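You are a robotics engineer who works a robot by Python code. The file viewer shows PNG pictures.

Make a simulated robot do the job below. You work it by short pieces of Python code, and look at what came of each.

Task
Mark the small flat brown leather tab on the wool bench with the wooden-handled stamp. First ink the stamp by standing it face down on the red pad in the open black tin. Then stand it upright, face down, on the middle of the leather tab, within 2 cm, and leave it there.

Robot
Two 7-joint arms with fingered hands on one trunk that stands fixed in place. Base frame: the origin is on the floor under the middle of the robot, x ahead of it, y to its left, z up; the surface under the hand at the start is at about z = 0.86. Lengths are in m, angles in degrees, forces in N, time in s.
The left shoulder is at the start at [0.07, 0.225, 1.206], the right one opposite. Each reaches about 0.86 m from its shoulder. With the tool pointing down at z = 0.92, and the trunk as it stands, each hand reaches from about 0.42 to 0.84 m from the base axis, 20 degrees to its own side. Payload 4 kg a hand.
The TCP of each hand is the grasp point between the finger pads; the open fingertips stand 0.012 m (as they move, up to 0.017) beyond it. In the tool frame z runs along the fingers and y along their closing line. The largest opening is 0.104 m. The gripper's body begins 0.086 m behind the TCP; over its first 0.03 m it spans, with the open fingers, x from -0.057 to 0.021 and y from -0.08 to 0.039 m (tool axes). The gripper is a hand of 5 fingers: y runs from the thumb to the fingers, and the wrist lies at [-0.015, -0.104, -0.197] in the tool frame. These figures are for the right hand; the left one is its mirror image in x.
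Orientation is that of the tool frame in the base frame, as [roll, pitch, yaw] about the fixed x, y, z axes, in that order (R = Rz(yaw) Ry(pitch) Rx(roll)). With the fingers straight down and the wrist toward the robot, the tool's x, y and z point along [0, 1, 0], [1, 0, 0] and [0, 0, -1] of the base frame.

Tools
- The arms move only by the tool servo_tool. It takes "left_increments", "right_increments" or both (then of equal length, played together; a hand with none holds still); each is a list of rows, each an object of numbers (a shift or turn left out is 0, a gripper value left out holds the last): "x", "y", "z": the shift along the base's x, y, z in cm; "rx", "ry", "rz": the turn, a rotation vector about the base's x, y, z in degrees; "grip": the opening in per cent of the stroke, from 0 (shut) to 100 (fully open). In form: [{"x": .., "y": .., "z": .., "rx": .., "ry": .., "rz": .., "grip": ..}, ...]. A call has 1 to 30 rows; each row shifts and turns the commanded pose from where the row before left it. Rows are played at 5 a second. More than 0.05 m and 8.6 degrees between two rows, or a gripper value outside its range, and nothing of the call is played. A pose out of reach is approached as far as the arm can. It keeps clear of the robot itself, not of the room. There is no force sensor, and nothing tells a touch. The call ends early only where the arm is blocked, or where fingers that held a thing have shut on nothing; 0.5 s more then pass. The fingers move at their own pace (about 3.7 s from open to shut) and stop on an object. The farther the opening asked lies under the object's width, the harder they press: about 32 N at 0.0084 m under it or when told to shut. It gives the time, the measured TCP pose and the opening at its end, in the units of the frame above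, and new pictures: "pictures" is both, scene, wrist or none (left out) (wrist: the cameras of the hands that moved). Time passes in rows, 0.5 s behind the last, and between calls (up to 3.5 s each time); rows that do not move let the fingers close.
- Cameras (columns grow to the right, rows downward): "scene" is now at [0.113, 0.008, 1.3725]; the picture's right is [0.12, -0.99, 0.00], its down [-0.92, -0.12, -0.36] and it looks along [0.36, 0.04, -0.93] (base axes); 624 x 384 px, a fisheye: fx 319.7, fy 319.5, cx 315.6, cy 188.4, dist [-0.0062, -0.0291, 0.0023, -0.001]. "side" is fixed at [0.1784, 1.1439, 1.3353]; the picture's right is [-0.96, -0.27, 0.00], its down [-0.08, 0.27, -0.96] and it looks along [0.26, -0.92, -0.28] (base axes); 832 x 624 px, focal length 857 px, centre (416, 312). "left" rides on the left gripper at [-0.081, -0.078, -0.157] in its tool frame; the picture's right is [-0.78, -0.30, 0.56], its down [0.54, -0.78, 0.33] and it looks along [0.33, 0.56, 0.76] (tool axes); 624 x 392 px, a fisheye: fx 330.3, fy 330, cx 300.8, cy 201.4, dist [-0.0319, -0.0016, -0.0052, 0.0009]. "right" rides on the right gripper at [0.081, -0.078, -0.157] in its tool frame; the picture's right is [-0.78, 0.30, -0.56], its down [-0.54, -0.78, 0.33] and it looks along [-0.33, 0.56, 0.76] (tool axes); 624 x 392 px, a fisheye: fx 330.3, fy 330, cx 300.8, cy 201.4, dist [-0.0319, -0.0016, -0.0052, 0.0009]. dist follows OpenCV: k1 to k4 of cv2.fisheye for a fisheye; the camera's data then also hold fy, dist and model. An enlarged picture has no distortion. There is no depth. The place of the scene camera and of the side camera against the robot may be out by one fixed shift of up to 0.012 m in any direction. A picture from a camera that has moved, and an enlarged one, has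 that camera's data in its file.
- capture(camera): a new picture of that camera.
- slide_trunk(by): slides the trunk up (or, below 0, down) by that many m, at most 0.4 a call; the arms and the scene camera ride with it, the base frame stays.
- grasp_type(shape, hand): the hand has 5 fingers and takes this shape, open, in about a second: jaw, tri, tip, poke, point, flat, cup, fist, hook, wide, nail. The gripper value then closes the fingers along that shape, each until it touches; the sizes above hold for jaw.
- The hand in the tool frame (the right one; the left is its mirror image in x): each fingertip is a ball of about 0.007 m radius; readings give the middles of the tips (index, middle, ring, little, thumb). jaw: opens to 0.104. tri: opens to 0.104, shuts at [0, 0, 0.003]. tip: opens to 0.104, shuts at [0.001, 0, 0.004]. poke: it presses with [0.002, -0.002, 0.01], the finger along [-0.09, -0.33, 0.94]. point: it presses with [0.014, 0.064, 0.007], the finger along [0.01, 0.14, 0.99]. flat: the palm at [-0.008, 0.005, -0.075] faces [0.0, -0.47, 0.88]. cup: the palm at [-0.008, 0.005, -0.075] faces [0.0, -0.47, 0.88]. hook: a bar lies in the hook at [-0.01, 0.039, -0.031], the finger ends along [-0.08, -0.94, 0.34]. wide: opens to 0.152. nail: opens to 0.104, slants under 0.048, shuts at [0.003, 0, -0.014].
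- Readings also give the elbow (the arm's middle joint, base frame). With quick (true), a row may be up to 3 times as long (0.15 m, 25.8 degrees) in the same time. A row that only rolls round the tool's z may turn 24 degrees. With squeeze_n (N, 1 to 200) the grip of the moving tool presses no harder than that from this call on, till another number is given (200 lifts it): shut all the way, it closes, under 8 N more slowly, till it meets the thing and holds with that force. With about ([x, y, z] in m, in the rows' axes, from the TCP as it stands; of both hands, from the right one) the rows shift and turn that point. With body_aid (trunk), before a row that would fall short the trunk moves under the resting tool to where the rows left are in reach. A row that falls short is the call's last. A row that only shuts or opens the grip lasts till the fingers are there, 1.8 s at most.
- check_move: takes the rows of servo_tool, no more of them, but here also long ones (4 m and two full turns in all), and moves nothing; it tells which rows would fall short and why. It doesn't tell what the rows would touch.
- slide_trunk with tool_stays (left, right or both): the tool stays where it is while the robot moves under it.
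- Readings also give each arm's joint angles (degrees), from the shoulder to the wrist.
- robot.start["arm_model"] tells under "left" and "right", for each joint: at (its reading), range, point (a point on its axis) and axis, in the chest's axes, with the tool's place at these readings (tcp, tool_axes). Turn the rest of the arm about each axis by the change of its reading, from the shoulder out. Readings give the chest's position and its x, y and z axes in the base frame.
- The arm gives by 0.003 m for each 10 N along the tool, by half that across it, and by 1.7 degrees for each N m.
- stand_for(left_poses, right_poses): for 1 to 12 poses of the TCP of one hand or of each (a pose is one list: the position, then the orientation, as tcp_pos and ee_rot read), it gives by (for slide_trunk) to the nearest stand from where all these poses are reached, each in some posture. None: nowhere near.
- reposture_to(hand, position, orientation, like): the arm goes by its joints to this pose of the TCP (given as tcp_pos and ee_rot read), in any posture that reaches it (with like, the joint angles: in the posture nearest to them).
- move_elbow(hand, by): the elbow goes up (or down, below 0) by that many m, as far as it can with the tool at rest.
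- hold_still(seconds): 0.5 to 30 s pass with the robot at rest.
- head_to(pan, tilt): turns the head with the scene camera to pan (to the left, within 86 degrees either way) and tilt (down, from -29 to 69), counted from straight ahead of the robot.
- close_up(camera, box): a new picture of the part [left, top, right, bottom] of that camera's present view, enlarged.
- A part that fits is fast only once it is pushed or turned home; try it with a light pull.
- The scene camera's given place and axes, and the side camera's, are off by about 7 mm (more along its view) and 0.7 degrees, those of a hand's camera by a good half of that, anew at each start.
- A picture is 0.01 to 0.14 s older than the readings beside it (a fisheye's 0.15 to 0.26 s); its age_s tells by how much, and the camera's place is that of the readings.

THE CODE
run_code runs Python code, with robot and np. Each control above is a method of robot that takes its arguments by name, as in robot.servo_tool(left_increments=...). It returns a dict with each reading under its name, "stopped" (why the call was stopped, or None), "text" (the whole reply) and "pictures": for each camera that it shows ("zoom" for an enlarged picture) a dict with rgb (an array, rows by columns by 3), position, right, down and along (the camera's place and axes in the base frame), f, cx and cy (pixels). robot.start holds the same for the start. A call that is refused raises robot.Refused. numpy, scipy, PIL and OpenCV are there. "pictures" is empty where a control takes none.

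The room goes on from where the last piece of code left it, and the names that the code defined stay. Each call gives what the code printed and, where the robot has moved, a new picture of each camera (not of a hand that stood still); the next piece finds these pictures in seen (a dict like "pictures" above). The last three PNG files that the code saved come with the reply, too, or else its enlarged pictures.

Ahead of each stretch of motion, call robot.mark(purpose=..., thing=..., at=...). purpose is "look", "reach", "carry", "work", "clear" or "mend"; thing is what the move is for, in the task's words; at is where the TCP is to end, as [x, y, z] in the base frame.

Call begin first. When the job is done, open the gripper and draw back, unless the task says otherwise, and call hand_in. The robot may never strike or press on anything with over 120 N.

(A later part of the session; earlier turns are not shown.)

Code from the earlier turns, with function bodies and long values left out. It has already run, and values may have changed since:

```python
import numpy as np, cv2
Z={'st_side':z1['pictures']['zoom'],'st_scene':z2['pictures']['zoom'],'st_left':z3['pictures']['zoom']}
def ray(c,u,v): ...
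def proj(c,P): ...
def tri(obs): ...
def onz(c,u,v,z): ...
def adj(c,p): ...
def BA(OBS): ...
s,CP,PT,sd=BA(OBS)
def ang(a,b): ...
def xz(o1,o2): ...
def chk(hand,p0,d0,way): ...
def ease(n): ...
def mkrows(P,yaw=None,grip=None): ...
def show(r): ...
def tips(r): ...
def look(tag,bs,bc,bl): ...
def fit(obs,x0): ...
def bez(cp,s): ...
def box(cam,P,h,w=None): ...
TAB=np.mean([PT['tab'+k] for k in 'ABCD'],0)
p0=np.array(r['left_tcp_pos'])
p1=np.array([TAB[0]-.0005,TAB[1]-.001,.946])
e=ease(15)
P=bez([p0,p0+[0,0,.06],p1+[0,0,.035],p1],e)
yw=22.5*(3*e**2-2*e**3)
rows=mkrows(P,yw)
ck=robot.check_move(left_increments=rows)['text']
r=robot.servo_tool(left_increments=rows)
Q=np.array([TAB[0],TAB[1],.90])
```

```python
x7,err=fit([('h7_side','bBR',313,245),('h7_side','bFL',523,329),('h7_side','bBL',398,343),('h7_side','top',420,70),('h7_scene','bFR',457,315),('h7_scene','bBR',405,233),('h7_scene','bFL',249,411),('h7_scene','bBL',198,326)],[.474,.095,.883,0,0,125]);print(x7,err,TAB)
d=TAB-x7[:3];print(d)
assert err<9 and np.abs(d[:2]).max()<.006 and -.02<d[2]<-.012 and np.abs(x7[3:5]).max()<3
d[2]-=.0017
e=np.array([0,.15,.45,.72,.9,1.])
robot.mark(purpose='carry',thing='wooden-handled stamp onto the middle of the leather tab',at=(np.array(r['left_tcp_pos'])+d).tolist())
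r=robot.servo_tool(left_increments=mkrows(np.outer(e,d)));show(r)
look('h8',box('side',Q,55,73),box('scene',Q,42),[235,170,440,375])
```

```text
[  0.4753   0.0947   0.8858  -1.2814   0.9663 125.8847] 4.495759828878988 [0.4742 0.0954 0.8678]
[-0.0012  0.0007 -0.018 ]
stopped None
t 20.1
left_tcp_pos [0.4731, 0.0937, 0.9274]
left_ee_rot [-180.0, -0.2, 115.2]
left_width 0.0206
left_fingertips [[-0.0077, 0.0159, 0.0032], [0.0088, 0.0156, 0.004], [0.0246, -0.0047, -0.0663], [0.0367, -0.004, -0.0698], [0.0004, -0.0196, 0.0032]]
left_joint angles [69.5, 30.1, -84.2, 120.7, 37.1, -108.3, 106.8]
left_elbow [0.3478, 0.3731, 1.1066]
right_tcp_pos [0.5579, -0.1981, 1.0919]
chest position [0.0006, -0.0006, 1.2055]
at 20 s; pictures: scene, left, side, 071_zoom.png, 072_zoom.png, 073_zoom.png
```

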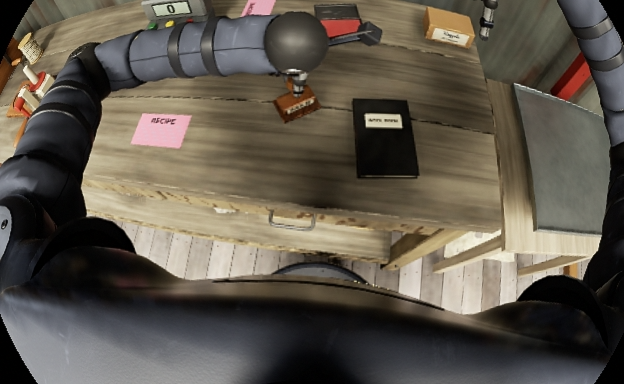

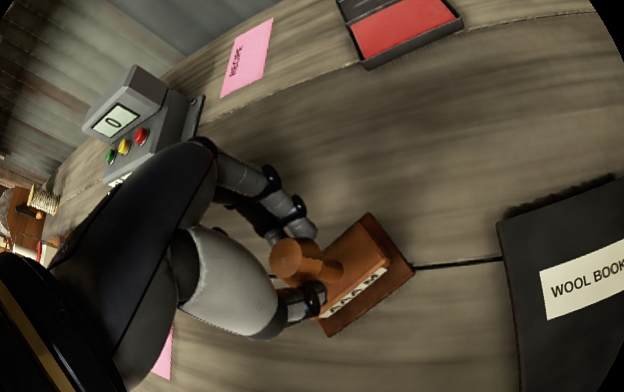

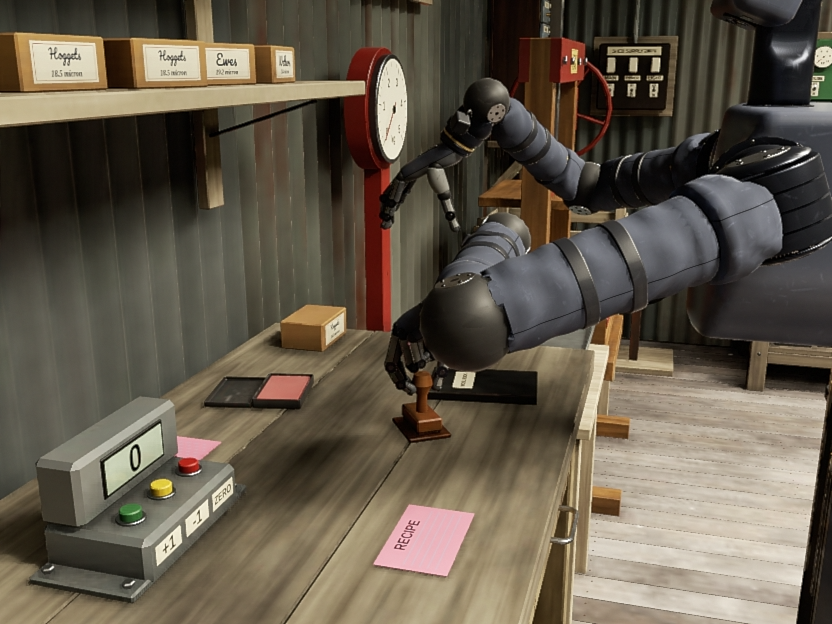

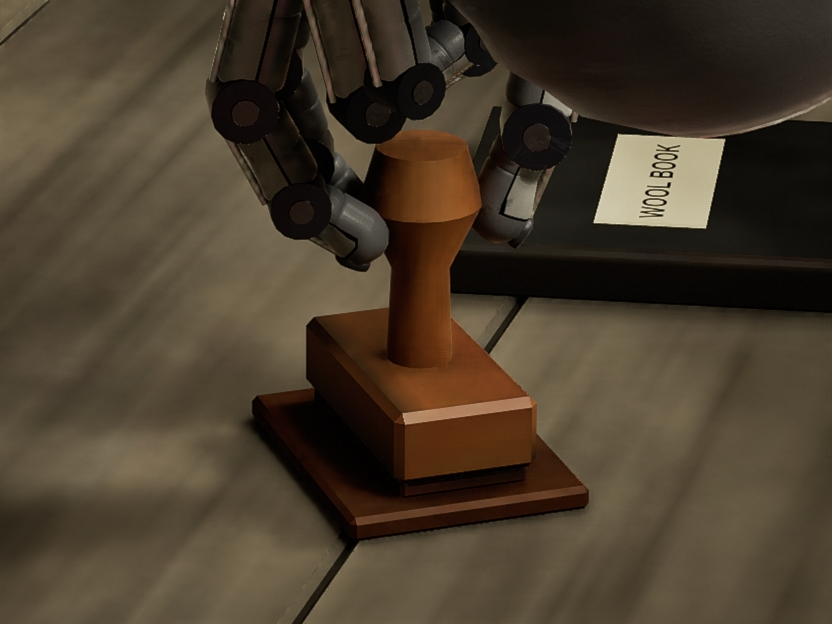

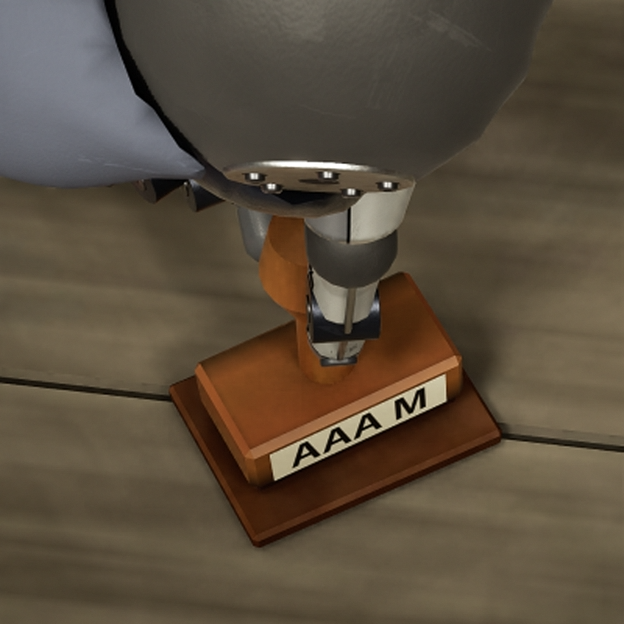

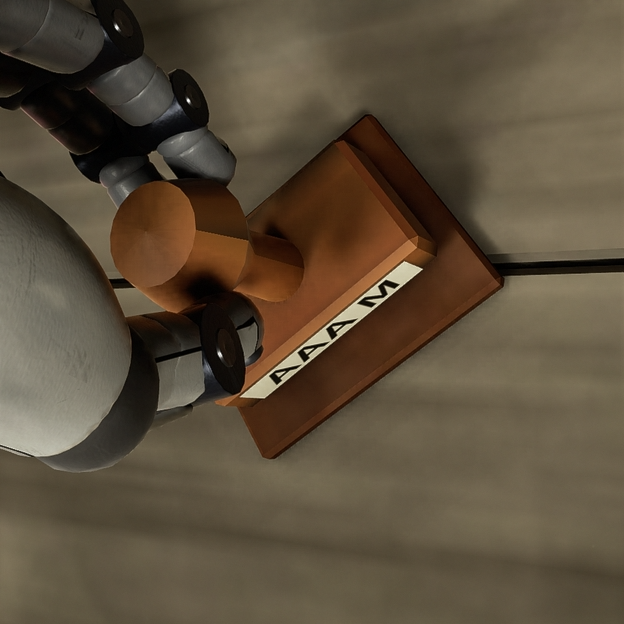

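```python
p0=np.array(r['left_tcp_pos']);p1=p0+[0,.11,.135]
e=ease(11);P=bez([p0,p0+[0,0,.08],p0+[0,.01,.125],p1],e);yw=-28*e**2
rows=[dict(grip=60)]+mkrows(P,yw,np.linspace(60,100,12))
ck=robot.check_move(left_increments=rows)['text'];print(ck)
assert 'every row is in reach' in ck
robot.mark(purpose='clear',thing='wooden-handled stamp',at=p1.tolist())
r=robot.servo_tool(left_increments=rows);show(r)
look('h9',box('side',Q,55,73),box('scene',Q,42),box('left',Q,65))
```

```text
every row is in reach
left fingertips at the last pose, as now bent (base frame): [[0.488, 0.196, 1.058], [0.489, 0.213, 1.057], [0.47, 0.23, 1.127], [0.469, 0.242, 1.131], [0.453, 0.206, 1.058]]
stopped None
t 23.9
left_tcp_pos [0.4735, 0.2049, 1.0593]
left_ee_rot [179.8, 0.0, 87.4]
left_width 0.096
left_fingertips [[-0.0098, 0.0579, 0.0026], [0.0086, 0.0593, 0.0036], [0.0247, -0.0067, -0.0551], [0.0366, -0.0081, -0.0621], [-0.0002, -0.0581, 0.0009]]
left_joint angles [92.4, 61.7, -81.8, 130.9, 63.4, -82.3, 67.4]
left_elbow [0.2438, 0.5056, 1.2148]
right_tcp_pos [0.558, -0.1978, 1.0916]
chest position [0.0009, -0.0001, 1.2056]
at 27 s; pictures: scene, left, side, 080_zoom.png, 081_zoom.png, 082_zoom.png
```

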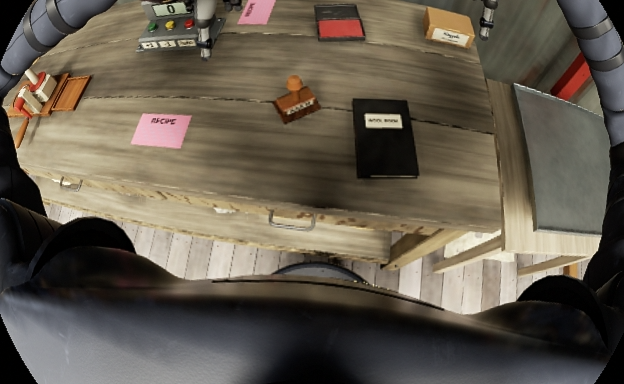

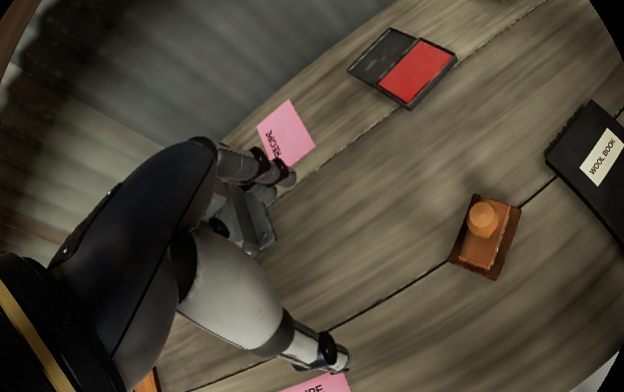

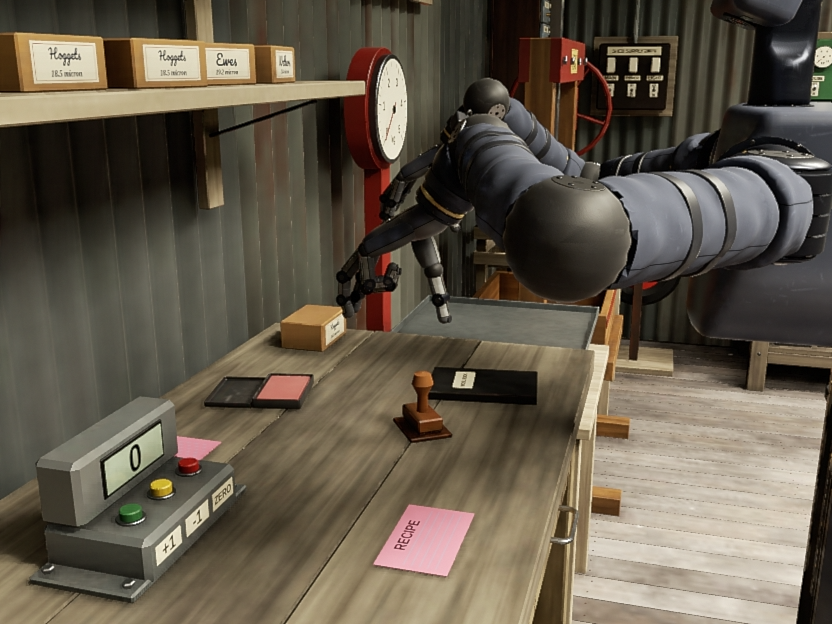

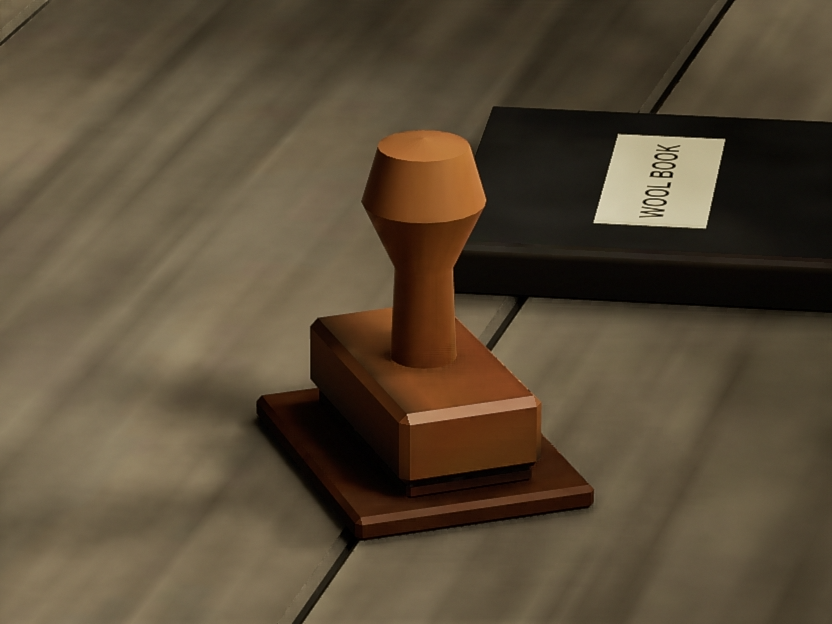

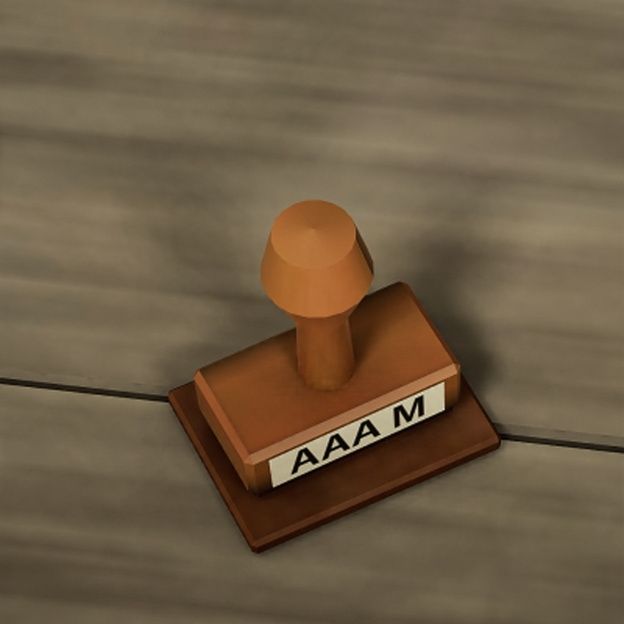

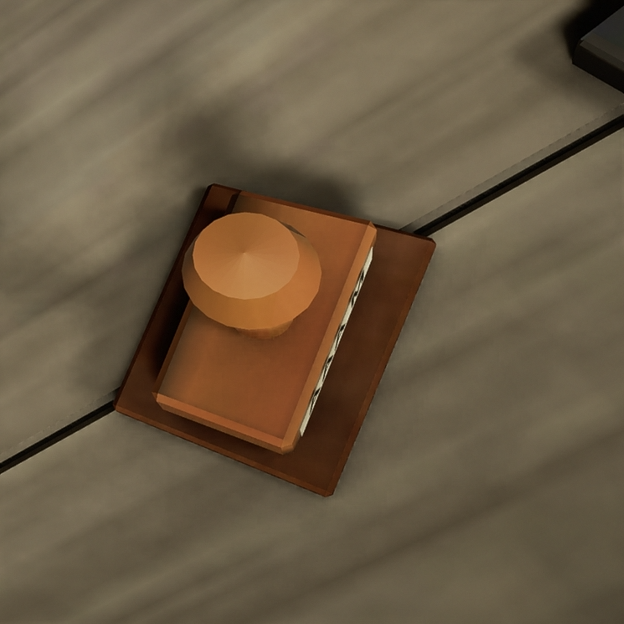

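```python
x9,err=fit([('h9_side','bBR',321,318),('h9_side','bFL',532,396),('h9_side','bBL',408,414),('h9_side','top',424,141),('h9_scene','bFR',453,363),('h9_scene','bBR',401,283),('h9_scene','bFL',250,454),('h9_scene','bBL',200,370),('h9_scene','top',313,229)],[.474,.095,.868,0,0,125])
c=adj(Z['h9_scene'],CP['scene'])
mid=(onz(c,172,395,.8678)+onz(c,494,437,.8678))/2
print(x9,err,mid,'offset',np.linalg.norm(x9[:2]-mid[:2]),'tab moved',np.linalg.norm(mid[:2]-TAB[:2]))
```

```text
[  0.4725   0.096    0.8686  -0.2978  -0.0545 126.1121] 5.158893962274192 [0.4721 0.0955 0.8678] offset 0.0006756123733039993 tab moved 0.0020159679080603244
at 27 s; pictures: none, as the robot has not moved
```

Request:
hand_in()

```text
Handed in.
```

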